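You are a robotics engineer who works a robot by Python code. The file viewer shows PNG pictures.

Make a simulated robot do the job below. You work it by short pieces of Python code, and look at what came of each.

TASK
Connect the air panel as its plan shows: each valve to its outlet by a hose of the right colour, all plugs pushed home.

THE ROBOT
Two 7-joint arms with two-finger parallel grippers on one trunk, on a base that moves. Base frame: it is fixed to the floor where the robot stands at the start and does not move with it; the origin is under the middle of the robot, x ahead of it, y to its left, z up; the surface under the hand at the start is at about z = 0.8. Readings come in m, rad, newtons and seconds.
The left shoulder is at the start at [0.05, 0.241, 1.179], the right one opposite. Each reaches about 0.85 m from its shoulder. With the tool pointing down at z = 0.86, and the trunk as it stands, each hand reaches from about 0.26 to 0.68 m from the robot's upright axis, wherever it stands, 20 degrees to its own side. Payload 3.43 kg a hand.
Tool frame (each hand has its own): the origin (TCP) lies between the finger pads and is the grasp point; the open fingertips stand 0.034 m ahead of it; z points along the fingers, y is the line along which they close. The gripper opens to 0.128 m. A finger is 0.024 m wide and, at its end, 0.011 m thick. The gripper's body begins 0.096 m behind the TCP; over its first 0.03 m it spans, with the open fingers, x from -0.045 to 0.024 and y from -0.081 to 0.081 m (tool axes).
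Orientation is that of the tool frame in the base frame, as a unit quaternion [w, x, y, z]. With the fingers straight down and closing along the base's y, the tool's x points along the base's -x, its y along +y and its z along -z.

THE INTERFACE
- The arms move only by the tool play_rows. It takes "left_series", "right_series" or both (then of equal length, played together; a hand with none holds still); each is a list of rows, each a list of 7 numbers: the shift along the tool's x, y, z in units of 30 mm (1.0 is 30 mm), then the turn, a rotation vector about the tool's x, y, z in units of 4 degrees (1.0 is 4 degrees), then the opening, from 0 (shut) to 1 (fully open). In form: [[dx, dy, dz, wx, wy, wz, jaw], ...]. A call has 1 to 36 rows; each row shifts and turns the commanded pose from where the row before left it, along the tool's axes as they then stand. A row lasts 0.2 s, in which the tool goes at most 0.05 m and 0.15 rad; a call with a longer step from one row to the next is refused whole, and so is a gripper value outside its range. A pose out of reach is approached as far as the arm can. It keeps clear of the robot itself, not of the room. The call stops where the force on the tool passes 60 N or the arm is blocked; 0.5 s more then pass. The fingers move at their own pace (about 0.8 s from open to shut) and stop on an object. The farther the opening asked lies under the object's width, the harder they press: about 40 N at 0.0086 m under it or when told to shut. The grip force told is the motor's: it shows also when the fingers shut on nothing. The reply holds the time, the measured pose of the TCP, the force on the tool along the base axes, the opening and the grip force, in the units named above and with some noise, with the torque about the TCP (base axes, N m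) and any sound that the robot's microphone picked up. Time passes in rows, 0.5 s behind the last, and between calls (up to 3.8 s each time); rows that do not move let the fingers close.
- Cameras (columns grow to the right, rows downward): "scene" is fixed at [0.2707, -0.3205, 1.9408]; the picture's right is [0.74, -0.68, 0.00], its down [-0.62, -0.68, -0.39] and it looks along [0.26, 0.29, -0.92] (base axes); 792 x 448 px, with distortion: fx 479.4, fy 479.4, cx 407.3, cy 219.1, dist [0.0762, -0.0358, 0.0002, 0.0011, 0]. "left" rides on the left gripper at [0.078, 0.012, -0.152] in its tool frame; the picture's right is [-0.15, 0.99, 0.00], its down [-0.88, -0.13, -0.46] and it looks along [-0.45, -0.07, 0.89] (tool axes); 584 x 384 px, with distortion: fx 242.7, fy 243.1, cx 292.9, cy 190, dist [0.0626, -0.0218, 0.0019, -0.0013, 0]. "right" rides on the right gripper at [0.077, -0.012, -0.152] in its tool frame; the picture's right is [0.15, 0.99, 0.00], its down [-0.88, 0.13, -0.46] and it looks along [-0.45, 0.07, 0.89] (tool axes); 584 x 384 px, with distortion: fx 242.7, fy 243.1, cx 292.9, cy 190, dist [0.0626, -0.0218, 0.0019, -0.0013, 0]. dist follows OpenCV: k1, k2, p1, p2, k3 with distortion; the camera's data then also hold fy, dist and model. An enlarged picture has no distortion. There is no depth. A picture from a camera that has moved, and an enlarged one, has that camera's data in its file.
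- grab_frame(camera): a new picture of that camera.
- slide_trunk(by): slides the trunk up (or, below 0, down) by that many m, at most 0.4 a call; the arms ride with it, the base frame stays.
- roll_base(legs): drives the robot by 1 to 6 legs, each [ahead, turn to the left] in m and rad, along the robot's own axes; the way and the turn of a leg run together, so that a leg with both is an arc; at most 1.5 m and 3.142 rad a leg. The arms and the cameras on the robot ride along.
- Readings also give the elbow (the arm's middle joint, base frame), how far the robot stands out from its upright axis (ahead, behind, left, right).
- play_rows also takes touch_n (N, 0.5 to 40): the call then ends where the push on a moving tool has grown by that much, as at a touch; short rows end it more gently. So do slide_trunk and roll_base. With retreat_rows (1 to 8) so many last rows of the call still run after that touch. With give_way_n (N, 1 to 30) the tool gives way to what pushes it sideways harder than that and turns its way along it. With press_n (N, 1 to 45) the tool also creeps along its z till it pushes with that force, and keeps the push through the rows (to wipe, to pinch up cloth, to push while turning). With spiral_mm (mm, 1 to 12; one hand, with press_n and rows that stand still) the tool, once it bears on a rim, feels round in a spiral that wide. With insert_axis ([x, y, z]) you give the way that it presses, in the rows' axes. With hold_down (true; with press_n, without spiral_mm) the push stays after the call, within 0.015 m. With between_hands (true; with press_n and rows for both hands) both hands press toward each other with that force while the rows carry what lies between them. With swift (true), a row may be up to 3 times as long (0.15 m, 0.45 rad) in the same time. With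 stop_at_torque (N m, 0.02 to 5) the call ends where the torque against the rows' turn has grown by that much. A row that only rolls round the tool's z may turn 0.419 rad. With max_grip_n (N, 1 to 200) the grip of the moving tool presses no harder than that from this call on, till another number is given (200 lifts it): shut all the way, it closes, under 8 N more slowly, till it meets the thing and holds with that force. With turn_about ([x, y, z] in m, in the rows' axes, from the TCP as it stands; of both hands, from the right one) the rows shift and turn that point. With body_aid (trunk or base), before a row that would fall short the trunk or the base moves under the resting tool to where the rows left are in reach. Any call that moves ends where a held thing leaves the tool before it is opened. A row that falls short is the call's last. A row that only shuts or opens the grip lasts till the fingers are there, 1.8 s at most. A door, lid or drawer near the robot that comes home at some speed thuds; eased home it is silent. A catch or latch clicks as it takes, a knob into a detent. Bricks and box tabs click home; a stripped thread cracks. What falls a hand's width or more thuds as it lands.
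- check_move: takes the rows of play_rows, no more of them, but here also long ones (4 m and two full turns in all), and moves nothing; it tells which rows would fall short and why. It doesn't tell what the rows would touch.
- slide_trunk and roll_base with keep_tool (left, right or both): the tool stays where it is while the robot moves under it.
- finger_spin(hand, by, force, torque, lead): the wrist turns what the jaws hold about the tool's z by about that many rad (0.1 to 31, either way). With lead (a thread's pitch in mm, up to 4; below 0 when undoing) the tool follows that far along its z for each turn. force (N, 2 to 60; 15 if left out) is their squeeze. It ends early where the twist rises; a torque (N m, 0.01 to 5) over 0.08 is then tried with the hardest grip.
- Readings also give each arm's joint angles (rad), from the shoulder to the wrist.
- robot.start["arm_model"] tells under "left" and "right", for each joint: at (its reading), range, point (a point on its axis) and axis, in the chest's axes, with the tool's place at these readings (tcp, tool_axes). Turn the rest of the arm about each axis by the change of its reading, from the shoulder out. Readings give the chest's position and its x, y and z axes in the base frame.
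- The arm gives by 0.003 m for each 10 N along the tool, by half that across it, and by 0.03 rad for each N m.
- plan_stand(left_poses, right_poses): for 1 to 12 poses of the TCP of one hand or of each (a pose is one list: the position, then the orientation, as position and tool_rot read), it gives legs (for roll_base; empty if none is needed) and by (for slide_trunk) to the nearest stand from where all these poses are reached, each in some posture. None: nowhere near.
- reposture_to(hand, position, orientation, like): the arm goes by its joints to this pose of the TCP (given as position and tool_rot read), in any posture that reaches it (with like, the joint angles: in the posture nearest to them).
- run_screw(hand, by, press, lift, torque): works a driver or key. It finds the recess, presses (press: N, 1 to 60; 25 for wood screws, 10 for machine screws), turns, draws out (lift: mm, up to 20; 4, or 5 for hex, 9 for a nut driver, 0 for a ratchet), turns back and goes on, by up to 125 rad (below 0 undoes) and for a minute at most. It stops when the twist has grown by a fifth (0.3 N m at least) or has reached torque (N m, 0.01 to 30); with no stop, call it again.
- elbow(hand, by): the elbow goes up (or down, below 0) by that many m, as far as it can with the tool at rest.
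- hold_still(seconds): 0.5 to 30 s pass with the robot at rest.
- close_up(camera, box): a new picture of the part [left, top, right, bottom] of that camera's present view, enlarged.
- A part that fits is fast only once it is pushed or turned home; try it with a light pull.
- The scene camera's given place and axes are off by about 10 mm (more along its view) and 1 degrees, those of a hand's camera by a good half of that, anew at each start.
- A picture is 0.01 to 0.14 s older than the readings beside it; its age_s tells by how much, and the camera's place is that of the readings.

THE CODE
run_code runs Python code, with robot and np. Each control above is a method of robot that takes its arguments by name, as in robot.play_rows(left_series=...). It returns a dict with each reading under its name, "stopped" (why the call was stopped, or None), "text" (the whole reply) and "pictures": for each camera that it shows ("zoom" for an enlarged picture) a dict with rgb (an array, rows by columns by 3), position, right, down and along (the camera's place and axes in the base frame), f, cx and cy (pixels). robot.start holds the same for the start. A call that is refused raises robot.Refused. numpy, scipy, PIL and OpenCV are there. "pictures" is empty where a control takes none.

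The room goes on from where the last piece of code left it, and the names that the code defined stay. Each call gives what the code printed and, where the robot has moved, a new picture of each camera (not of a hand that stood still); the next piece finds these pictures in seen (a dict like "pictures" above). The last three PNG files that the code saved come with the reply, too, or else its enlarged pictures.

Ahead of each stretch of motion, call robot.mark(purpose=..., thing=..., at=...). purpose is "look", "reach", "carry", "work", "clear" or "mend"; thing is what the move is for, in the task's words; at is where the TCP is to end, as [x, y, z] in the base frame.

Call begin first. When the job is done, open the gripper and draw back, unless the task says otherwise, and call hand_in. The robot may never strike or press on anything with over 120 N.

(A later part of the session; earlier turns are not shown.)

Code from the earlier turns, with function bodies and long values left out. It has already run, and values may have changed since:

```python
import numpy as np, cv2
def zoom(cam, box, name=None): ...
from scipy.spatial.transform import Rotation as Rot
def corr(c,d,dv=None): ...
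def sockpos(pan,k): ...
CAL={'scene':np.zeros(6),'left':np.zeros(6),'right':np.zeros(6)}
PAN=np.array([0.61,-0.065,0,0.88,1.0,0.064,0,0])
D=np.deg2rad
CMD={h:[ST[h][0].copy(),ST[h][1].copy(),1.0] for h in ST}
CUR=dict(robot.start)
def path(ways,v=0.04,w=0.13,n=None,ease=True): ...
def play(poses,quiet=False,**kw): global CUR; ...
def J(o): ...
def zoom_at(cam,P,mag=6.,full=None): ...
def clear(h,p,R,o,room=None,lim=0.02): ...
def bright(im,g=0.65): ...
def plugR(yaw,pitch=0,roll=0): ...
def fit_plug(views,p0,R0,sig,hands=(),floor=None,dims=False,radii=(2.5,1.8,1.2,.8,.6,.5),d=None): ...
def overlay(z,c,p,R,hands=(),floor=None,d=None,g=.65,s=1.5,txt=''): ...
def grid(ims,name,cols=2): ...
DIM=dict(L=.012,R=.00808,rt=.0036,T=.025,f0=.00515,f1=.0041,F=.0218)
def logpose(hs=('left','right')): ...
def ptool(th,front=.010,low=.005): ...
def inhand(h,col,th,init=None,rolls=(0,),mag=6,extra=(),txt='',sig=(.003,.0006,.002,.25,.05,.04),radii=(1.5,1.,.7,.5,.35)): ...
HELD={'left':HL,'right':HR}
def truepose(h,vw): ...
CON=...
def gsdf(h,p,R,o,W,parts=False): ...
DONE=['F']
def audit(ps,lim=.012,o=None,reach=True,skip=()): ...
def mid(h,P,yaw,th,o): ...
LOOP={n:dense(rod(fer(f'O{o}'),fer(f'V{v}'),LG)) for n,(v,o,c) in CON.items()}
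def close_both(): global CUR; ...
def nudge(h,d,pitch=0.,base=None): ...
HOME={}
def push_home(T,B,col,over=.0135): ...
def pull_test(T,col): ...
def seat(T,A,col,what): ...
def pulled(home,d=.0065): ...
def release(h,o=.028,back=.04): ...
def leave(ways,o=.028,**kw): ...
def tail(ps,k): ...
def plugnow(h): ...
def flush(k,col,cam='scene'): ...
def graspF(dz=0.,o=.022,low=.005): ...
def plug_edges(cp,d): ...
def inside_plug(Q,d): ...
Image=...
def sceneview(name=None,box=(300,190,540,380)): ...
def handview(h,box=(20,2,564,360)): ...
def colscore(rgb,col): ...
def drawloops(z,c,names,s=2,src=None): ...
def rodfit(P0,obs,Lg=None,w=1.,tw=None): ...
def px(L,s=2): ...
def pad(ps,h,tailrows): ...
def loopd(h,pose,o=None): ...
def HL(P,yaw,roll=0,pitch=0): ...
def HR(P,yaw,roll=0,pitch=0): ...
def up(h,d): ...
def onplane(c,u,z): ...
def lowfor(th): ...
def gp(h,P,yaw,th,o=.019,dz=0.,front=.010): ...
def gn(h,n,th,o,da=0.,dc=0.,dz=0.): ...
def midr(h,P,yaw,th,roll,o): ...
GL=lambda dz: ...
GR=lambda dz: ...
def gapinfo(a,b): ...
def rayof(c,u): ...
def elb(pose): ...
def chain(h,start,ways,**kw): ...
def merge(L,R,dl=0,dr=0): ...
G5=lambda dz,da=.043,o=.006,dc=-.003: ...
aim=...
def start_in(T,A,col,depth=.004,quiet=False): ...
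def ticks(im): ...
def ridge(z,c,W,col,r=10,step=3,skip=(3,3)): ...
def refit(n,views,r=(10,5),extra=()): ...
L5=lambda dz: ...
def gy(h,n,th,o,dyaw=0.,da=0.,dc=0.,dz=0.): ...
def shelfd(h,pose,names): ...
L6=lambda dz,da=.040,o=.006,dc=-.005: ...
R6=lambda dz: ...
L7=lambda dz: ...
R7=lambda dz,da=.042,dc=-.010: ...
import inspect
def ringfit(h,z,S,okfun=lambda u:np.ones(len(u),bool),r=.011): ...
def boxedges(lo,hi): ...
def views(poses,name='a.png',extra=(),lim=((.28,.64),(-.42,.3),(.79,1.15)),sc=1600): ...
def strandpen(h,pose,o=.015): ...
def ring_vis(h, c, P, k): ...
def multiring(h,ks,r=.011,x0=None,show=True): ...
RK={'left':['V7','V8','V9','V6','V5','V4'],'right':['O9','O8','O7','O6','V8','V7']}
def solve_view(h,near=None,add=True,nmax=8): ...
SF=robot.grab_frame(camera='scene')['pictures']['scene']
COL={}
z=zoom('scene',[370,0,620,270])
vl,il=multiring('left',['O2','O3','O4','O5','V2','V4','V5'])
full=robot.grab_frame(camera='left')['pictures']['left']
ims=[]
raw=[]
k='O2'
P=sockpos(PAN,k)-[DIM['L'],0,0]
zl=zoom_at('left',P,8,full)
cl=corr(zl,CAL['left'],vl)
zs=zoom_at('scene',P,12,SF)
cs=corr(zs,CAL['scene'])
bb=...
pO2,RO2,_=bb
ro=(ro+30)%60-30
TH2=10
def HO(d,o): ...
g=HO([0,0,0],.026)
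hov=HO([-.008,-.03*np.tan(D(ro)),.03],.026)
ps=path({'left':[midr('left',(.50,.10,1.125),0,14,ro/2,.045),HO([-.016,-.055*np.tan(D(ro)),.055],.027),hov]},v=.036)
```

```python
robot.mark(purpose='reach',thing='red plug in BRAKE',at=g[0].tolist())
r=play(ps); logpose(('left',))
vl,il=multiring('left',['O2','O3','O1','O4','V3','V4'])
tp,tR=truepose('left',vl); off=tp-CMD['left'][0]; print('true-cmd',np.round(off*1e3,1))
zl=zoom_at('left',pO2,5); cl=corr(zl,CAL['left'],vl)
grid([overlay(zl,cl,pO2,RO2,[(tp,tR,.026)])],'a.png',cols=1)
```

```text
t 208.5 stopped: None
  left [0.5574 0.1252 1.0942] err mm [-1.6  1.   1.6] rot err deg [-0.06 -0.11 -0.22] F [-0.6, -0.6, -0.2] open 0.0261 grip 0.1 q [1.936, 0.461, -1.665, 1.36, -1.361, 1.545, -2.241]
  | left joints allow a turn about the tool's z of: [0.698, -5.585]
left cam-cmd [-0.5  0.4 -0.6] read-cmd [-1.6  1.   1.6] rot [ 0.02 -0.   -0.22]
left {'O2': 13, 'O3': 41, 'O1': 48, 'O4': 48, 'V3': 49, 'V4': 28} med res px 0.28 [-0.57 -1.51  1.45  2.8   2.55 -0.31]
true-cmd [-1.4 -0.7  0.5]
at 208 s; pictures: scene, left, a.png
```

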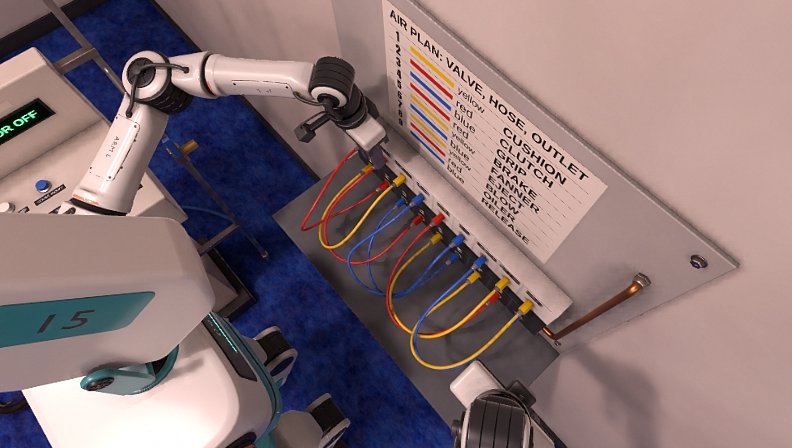

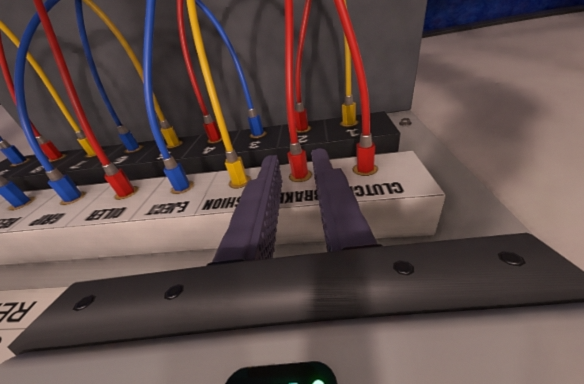

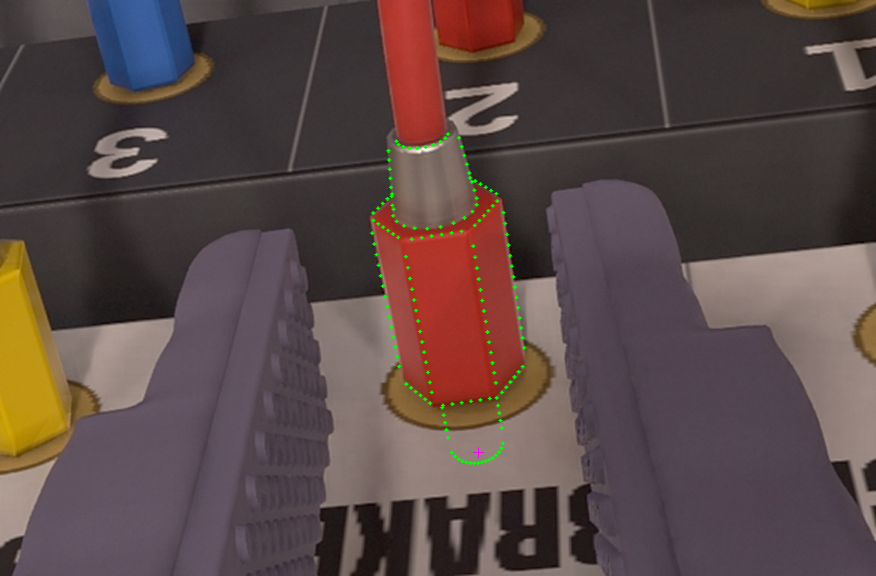

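```python
g=HO(-off*np.array([.7,.7,.5]),.022)
ps=path({'left':[g]},v=.014)['left']; ps=ps+[(g[0],g[1],0)]*3
robot.mark(purpose='reach',thing='red plug in BRAKE, grip',at=g[0].tolist())
r=play({'left':ps})
RK['left']=['O2','O3','O1','O4','V3','V4']
HELD['left'],im=inhand('left','R',D(TH2),init=HELD['left'])
A2=aim('left','O2','R'); grid(A2['ims'],'a.png')
```

```text
t 210.8 stopped: None
  left [0.5683 0.1237 1.0632] err mm [0.3 1.  0.8] rot err deg [-0.06  0.01 -0.23] F [-0.4, 1.1, -0.3] open 0.0145 grip 40.3 q [1.883, 0.452, -1.684, 1.351, -1.398, 1.496, -2.246]
  | left joints allow a turn about the tool's z of: [0.698, -5.585]
left plug in tool [-4.2  0.1 28.8] vs plan (a,side,up) [1.5 0.1 2.9] yaw 0.4 pitch 0.8 roll 2.2 107 0.96
left {'O2': 12, 'O3': 48, 'O1': 48, 'O4': 49, 'V3': 49, 'V4': 21} med res px 0.28 [0.18 0.11 1.14 2.39 0.46 0.44]
left O2 rings 6 0.5 true-cmd [-0.8 -0.5  0.6] | tip-socket hand [12.1 -0.1  0. ] both [12.1 -0.1  0. ] axis deg [0.3 0.7] inl 0.97 0.97 moved in hand [ 0.  -0.  -0.1]
   (hand camera only) [12.1 -0.1  0.1]
at 211 s; pictures: scene, left, a.png
```

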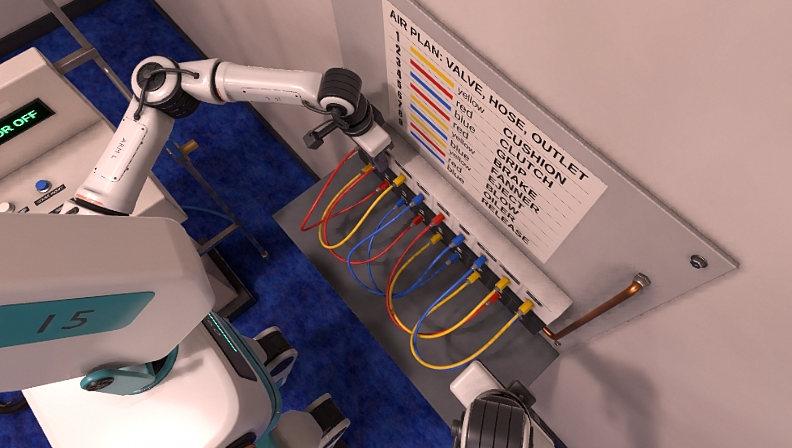

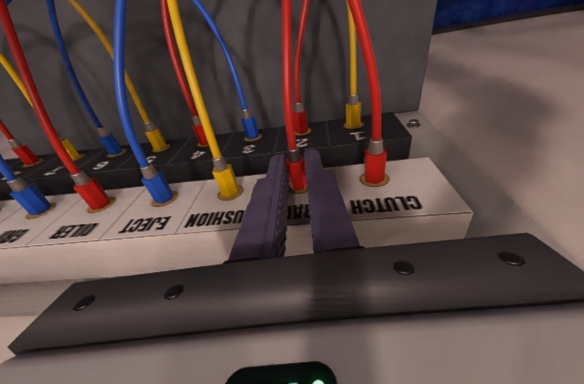

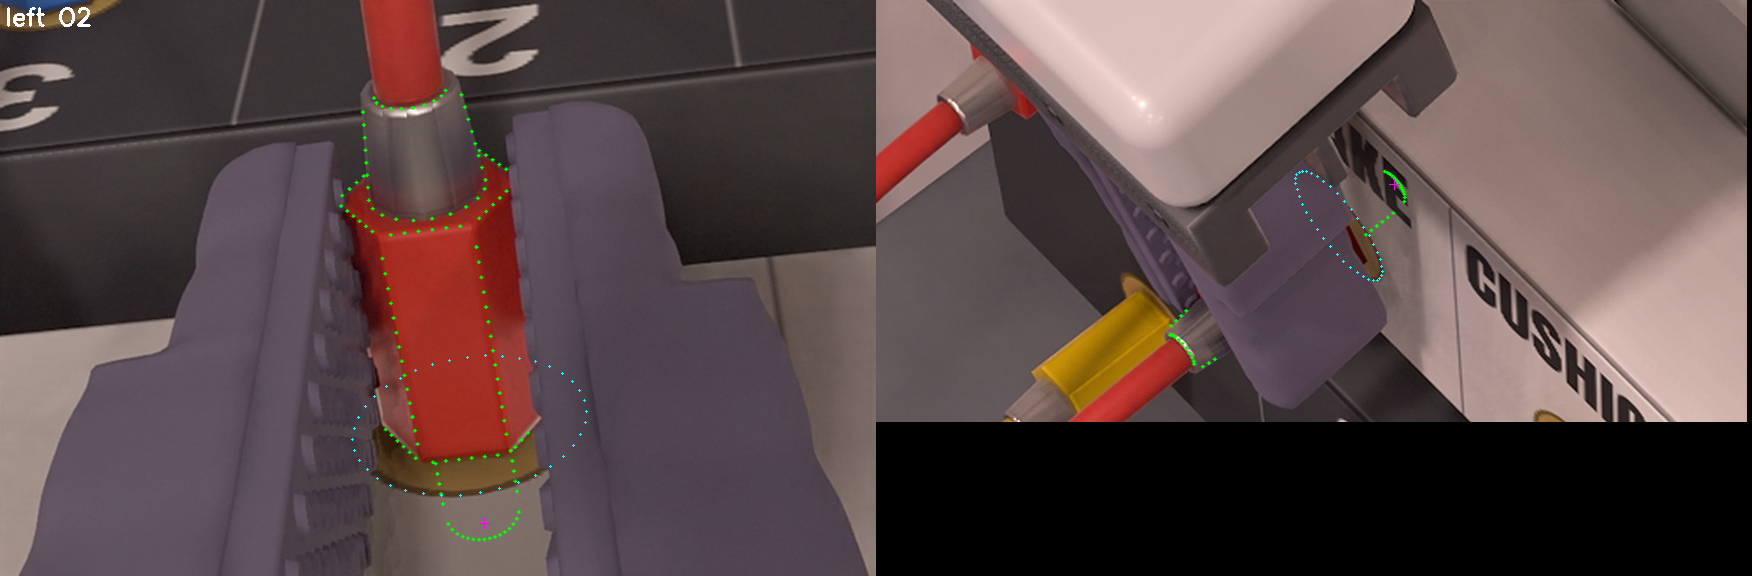

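```python
T={'left':'O2'}
robot.mark(purpose='work',thing='red plug in BRAKE, push home',at=(CMD['left'][0]+[.001,0,0]).tolist())
ok,snaps,B=push_home(T,{'left':A2},'R'); print(ok,snaps); i1=B['left']['ims']
robot.mark(purpose='work',thing='red plug in BRAKE, light pull',at=pulled(HOME['left'])[0].tolist())
ok,B=pull_test(T,'R'); print('holds',ok,CUR['left_contact_force'])
grid(i1+B['left']['ims'],'a.png')
```

```text
t 212.1 stopped: None
  left [0.5684 0.123  1.063 ] err mm [-13.2   0.3   0.9] rot err deg [ 0.29  1.99 -0.32] F [-25.4, 5.0, 1.1] open 0.0145 grip 40.1 q [1.876, 0.436, -1.684, 1.318, -1.396, 1.503, -2.262]
  | left joints allow a turn about the tool's z of: [0.698, -5.585]
left {'O2': 12, 'O3': 48, 'O1': 48, 'O4': 49, 'V3': 49, 'V4': 22} med res px 0.47 [-0.05  0.24  0.89  1.25  1.85 -1.75]
left O2 rings 6 0.5 true-cmd [-13.4  -0.5   1. ] | tip-socket hand [12.9 -0.1  0. ] both [12.9 -0.1  0. ] axis deg [0.  0.3] inl 0.93 0.93 moved in hand [-0.  0. -0.]
   (hand camera only) [12.9 -0.1  0.1]
True 0
t 213.0 stopped: None
  left [0.5667 0.1239 1.063 ] err mm [4.3 1.2 0.6] rot err deg [-0.2  -1.13  0.14] F [9.5, -0.1, 0.2] open 0.0145 grip 40.1 q [1.885, 0.469, -1.681, 1.388, -1.415, 1.482, -2.217]
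  | left joints allow a turn about the tool's z of: [0.698, -5.411]
left {'O2': 12, 'O3': 48, 'O1': 48, 'O4': 48, 'V3': 48, 'V4': 20} med res px 0.46 [-0.22 -1.05  0.88  1.58  0.64 -1.09]
left O2 rings 6 0.5 true-cmd [ 4.4 -0.4  0. ] | tip-socket hand [12.3 -0.1  0.2] both [12.3 -0.1  0.2] axis deg [0.3 1.8] inl 0.95 0.95 moved in hand [-0.  -0.  -0.1]
   (hand camera only) [12.3 -0.1  0.2]
holds True [9.5, -0.1, 0.2]
at 213 s; pictures: scene, a.png
```

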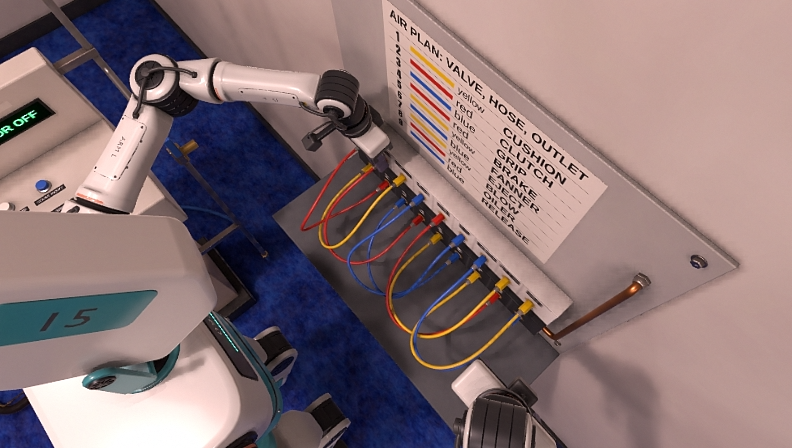

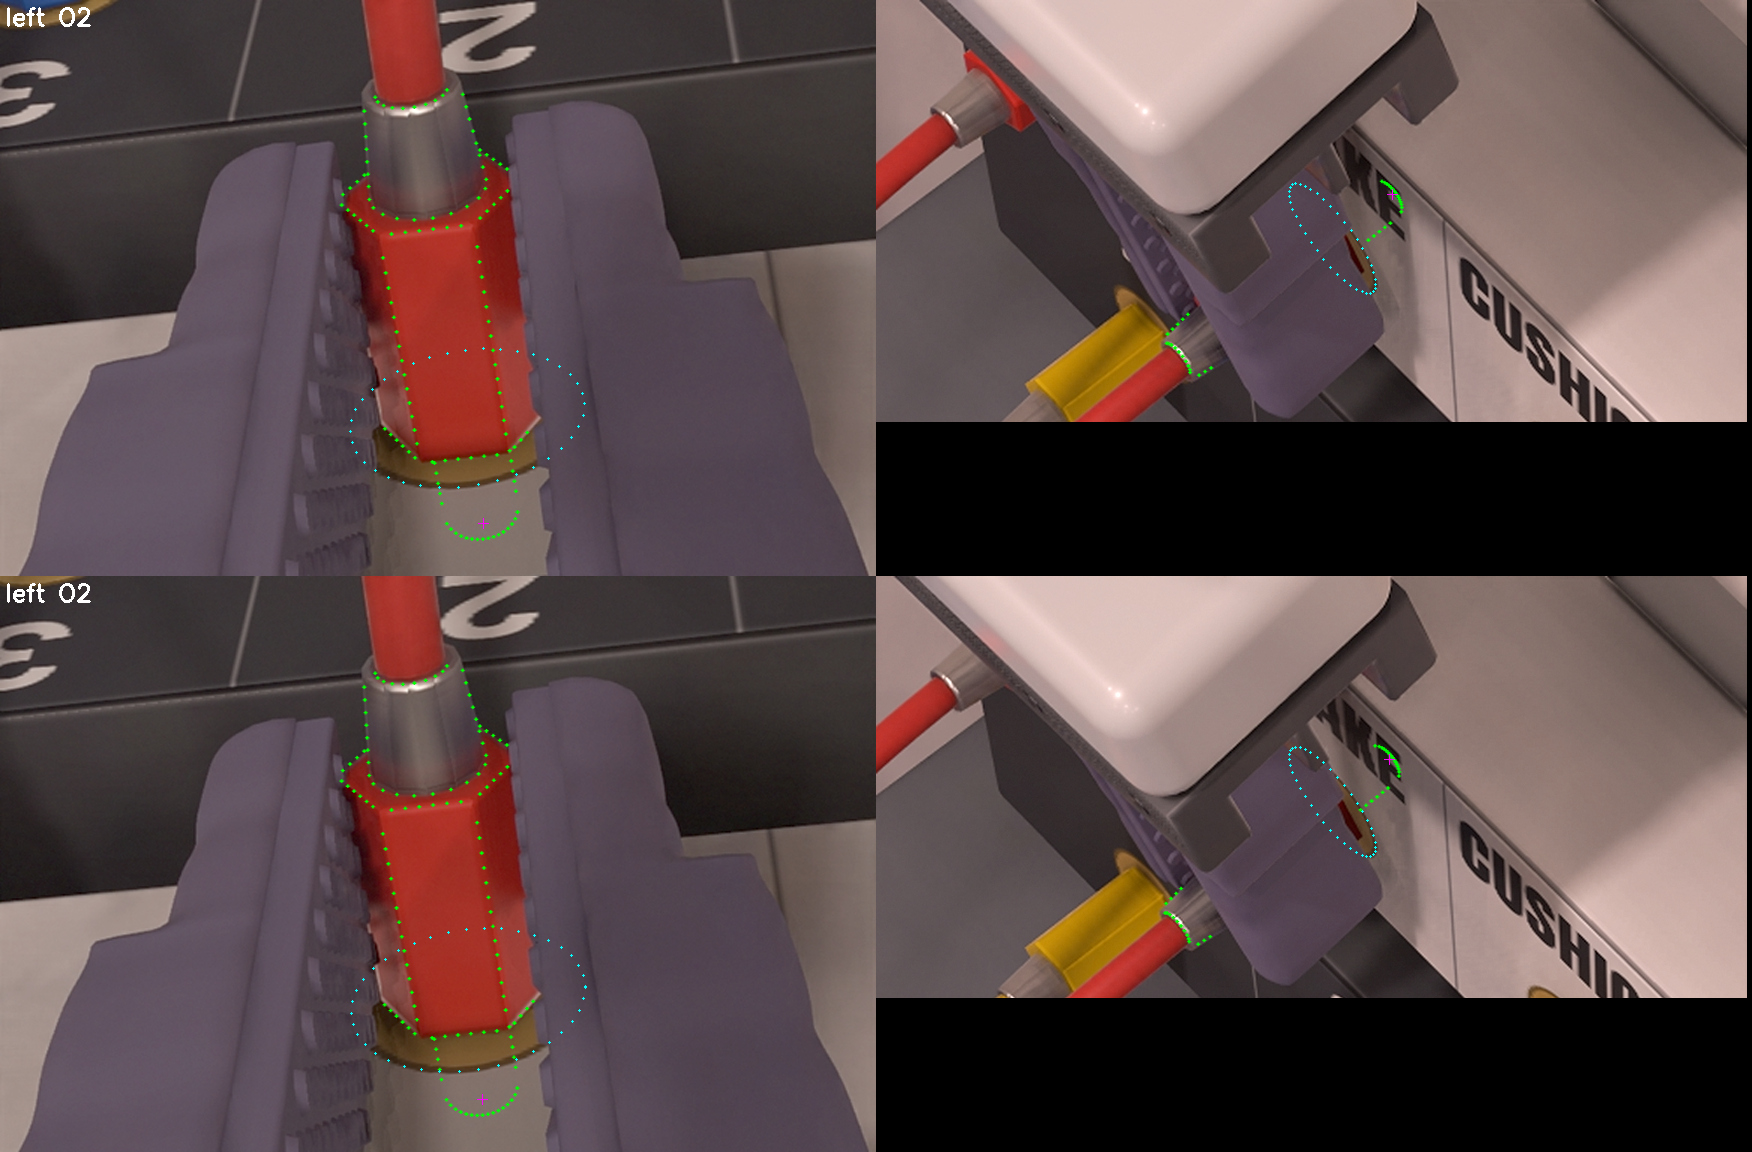

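```python
p,R,_=HOME['left']; push=(p+[.006,0,0],R,0); rel=(p-[.0005,0,0],R,J(.026))
away=chain('left',rel,[(rel[0]-R[:,2]*.04-[.004,0,0],R,J(.026)),mid('left',(.50,.105,1.125),0,14,.05),mid('left',(.42,.09,1.16),0,20,.09)],v=.034)
ps={'left':[push,push,(rel[0],R,0),rel,rel]+away}
audit(tail(ps,4),reach=False); print([elb(q) for q in ps['left']])
robot.mark(purpose='clear',thing='red plug in BRAKE',at=away[-1][0].tolist())
r=play(ps)
SF=robot.grab_frame(camera='scene')['pictures']['scene']; ims=[]
for k in ['O%d'%i for i in range(1,10)]+['V%d'%i for i in range(1,10)]:
    im=flush(k,COL[k]) if k!='V9' else flush(k,COL[k],'right')
    H,W=im.shape[:2]; ims.append(im[H//2-110:H//2+110,W//2-145:W//2+145])
grid(ims,'a.png',cols=6)
z=zoom('scene',[270,120,570,400]); Image.fromarray(cv2.resize(z['rgb'],None,fx=2,fy=2,interpolation=cv2.INTER_CUBIC)).save('b.png')
print({h:loopd(h,tuple(CMD[h])) for h in('left','right')},{h:round(min(gsdf(h,CMD[h][0],CMD[h][1],.09,LOOP[n]).min() for n in DONE),3) for h in('left','right')})
```

```text
left 9 rows; room {'finger-oblock': (3.4, 0)} loops {'D': (2, 'f1', 0), 'D!': (-15, 'f1', 0)}
hand gap 0.334 at 8
[139, 139, 134, 134, 134, 132, 129, 125, 123, 116, 110, 105, 103]
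t 216.3 stopped: None
  left [0.4044 0.0895 1.1896] err mm [-2.7 -0.5  0. ] rot err deg [ 0.23 -0.28  0.04] F [-0.6, 0.0, -0.1] open 0.0903 grip 0.1 q [2.248, 0.524, -1.539, 1.892, -1.244, 1.667, -1.752]
  | left joints allow a turn about the tool's z of: [1.222, -5.236]
O1 gap to face mm 0.1 inl 0.8
O2 gap to face mm 0.4 inl 0.84
O3 gap to face mm 0.4 inl 0.85
O4 gap to face mm 0.6 inl 0.89
O5 gap to face mm 0.2 inl 0.86
O6 gap to face mm 0.6 inl 0.79
O7 gap to face mm 0.3 inl 0.87
O8 gap to face mm 0.4 inl 0.82
O9 gap to face mm 0.1 inl 0.86
V1 gap to face mm 0.3 inl 0.74
V2 gap to face mm 0.3 inl 0.85
V3 gap to face mm 0.7 inl 0.91
V4 gap to face mm 0.2 inl 0.81
V5 gap to face mm 0.0 inl 0.8
V6 gap to face mm 0.7 inl 0.92
V7 gap to face mm 0.3 inl 0.75
V8 gap to face mm 0.4 inl 0.77
V9 gap to face mm -1.4 inl 0.77
{'left': {}, 'right': {}} {'left': np.float64(0.141), 'right': np.float64(0.139)}
at 216 s; pictures: scene, left, a.png, b.png
```

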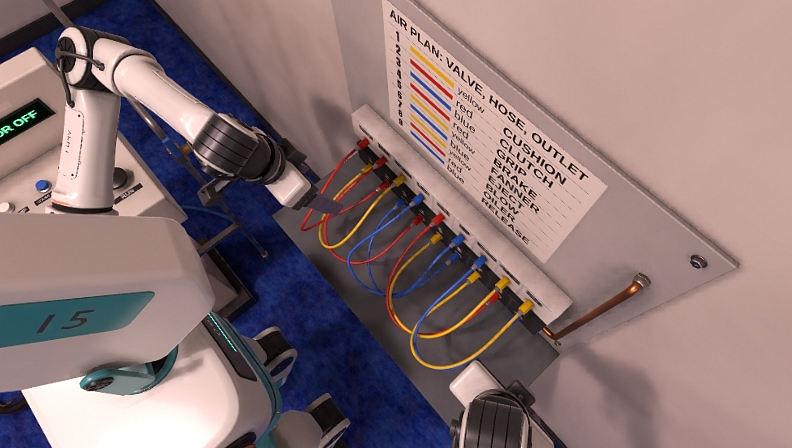

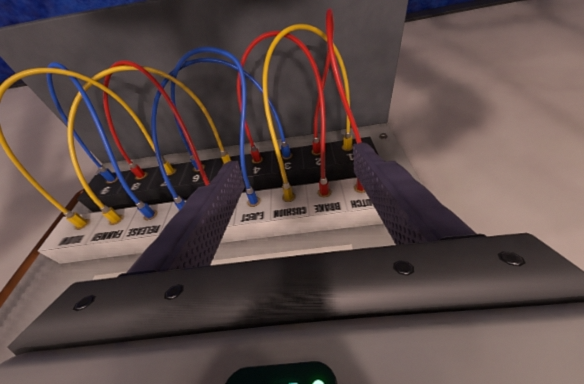

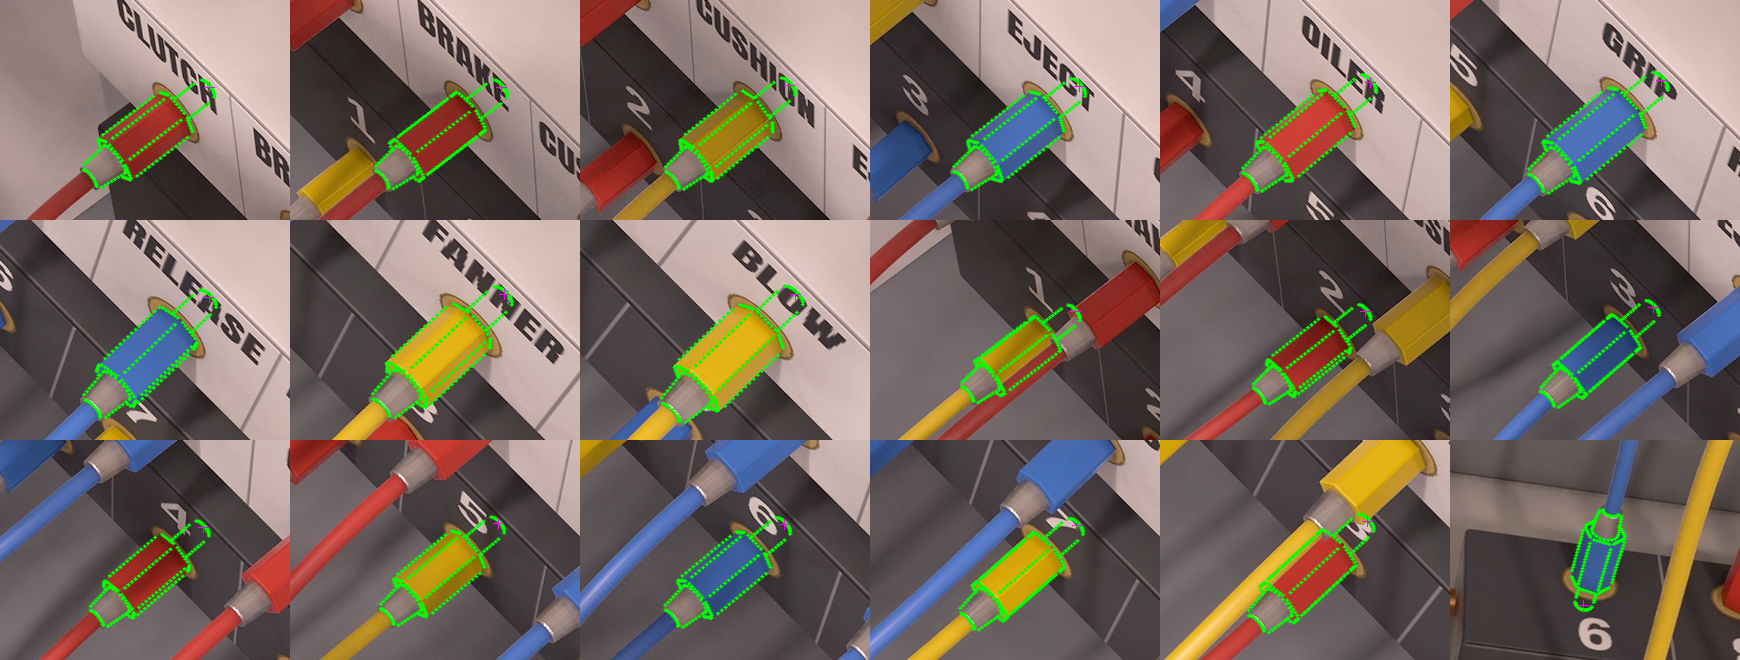

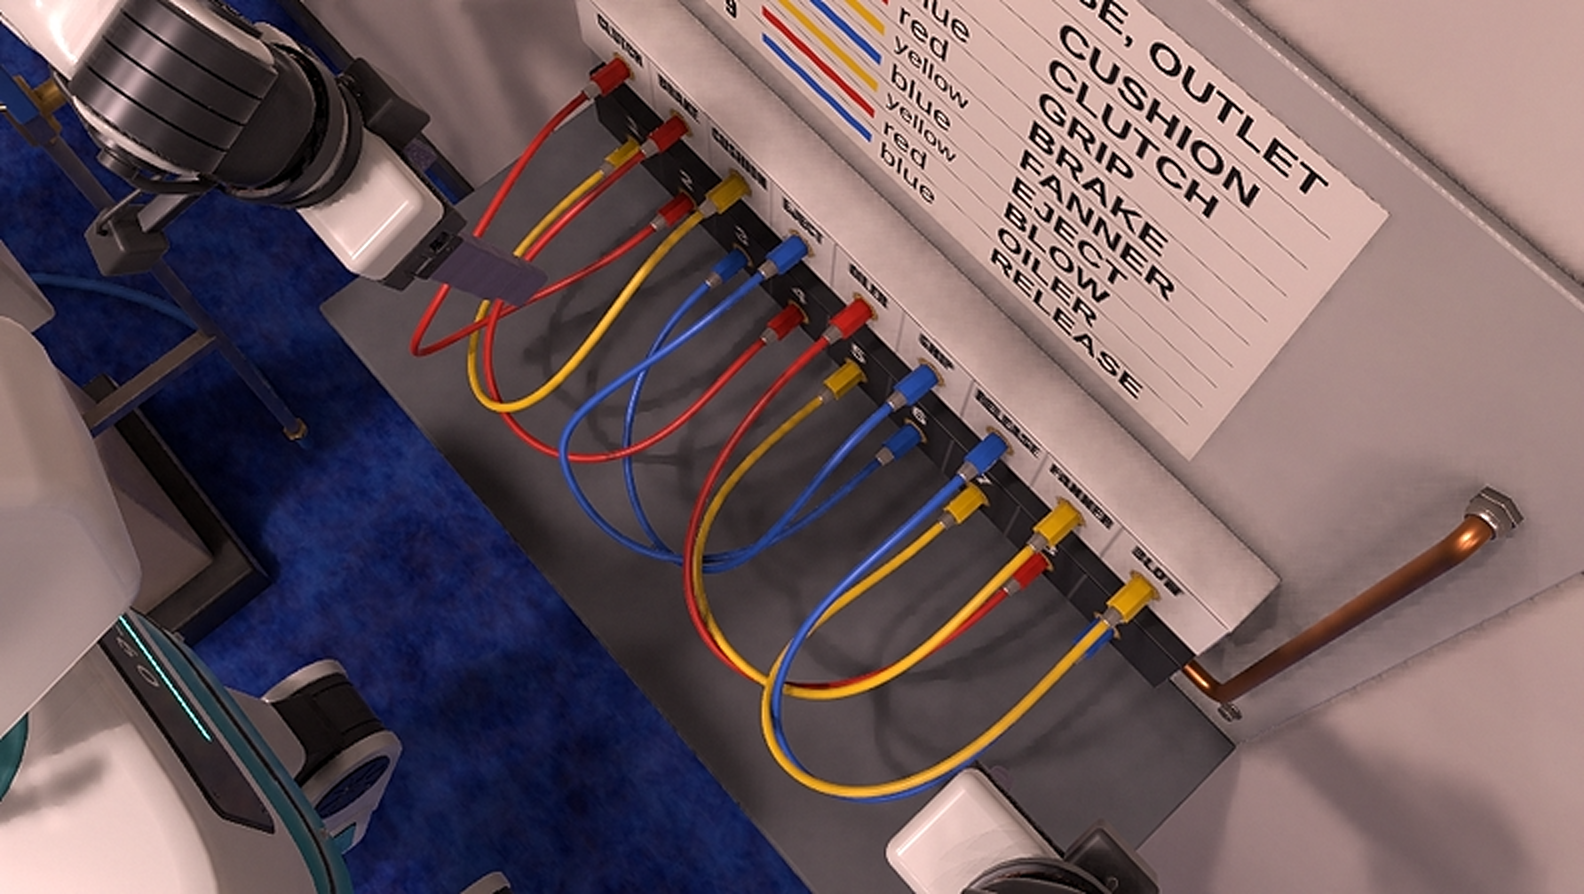

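```python
for rep in range(2):
    vr,ir=multiring('right',['V9','O9','V8','O8','O5','O4']); vl,il=multiring('left',['V9','O9','V8','O8','O7','O2','O3'])
    P=sockpos(PAN,'V9')-[DIM['L'],0,0]; zr=zoom_at('right',P,8); zl=zoom_at('left',P,8); cr=corr(zr,CAL['right'],vr); cl=corr(zl,CAL['left'],vl); bb=None
    for ro in(0,15,30,45):
        p,R,info=fit_plug([(zr,cr),(zl,cl)],P,plugR(0,0,D(ro)),[.002,.0005,.0005,.2,.02,.02],radii=(1.5,1.,.7,.5))
        if bb is None or info['inl']>bb[2]['inl']: bb=(p,R,info)
    print('V9 offset mm',np.round((bb[0]-P)*1e3,2),round(bb[2]['inl'],2))
grid([cv2.resize(bright(z['rgb'],.7),None,fx=1.4,fy=1.4,interpolation=cv2.INTER_CUBIC) for z in(zr,zl)],'b.png')
```

```text
right {'V9': 0, 'O9': 0, 'V8': 35, 'O8': 3, 'O5': 49, 'O4': 49} med res px 0.81 [ 6.37  2.37 -5.03  0.05  0.03  8.39]
left {'V9': 32, 'O9': 49, 'V8': 49, 'O8': 49, 'O7': 49, 'O2': 0, 'O3': 24} med res px 0.26 [0.72 0.35 2.23 1.5  3.9  0.79]
V9 offset mm [-0.95  0.38 -0.27] 0.77
right {'V9': 0, 'O9': 0, 'V8': 31, 'O8': 1, 'O5': 49, 'O4': 49} med res px 0.52 [ -8.98  -0.21  -5.44  -4.62 -23.46  -1.88]
left {'V9': 32, 'O9': 49, 'V8': 49, 'O8': 49, 'O7': 49, 'O2': 0, 'O3': 24} med res px 0.25 [0.65 0.34 2.25 1.53 3.85 0.89]
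V9 offset mm [ 0.13 -1.08 -1.69] 0.69
at 216 s; pictures: b.png
```

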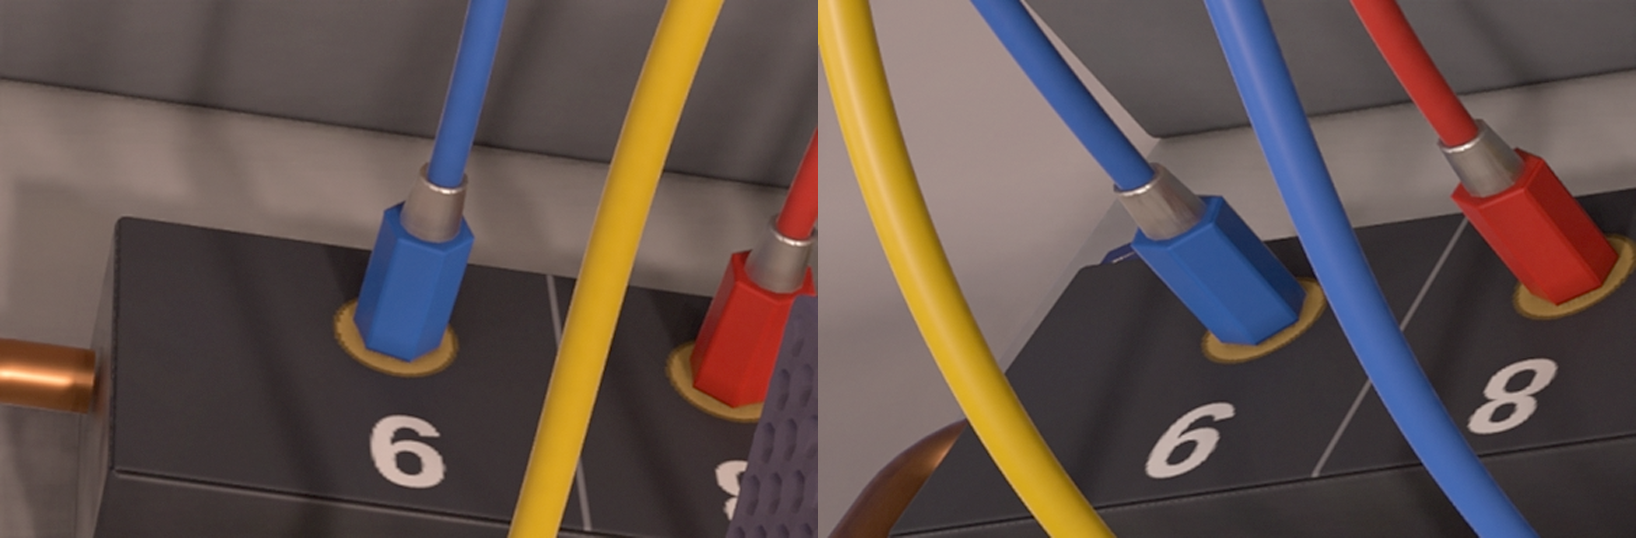

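Request:
hand_in()

```text
Handed in.
```

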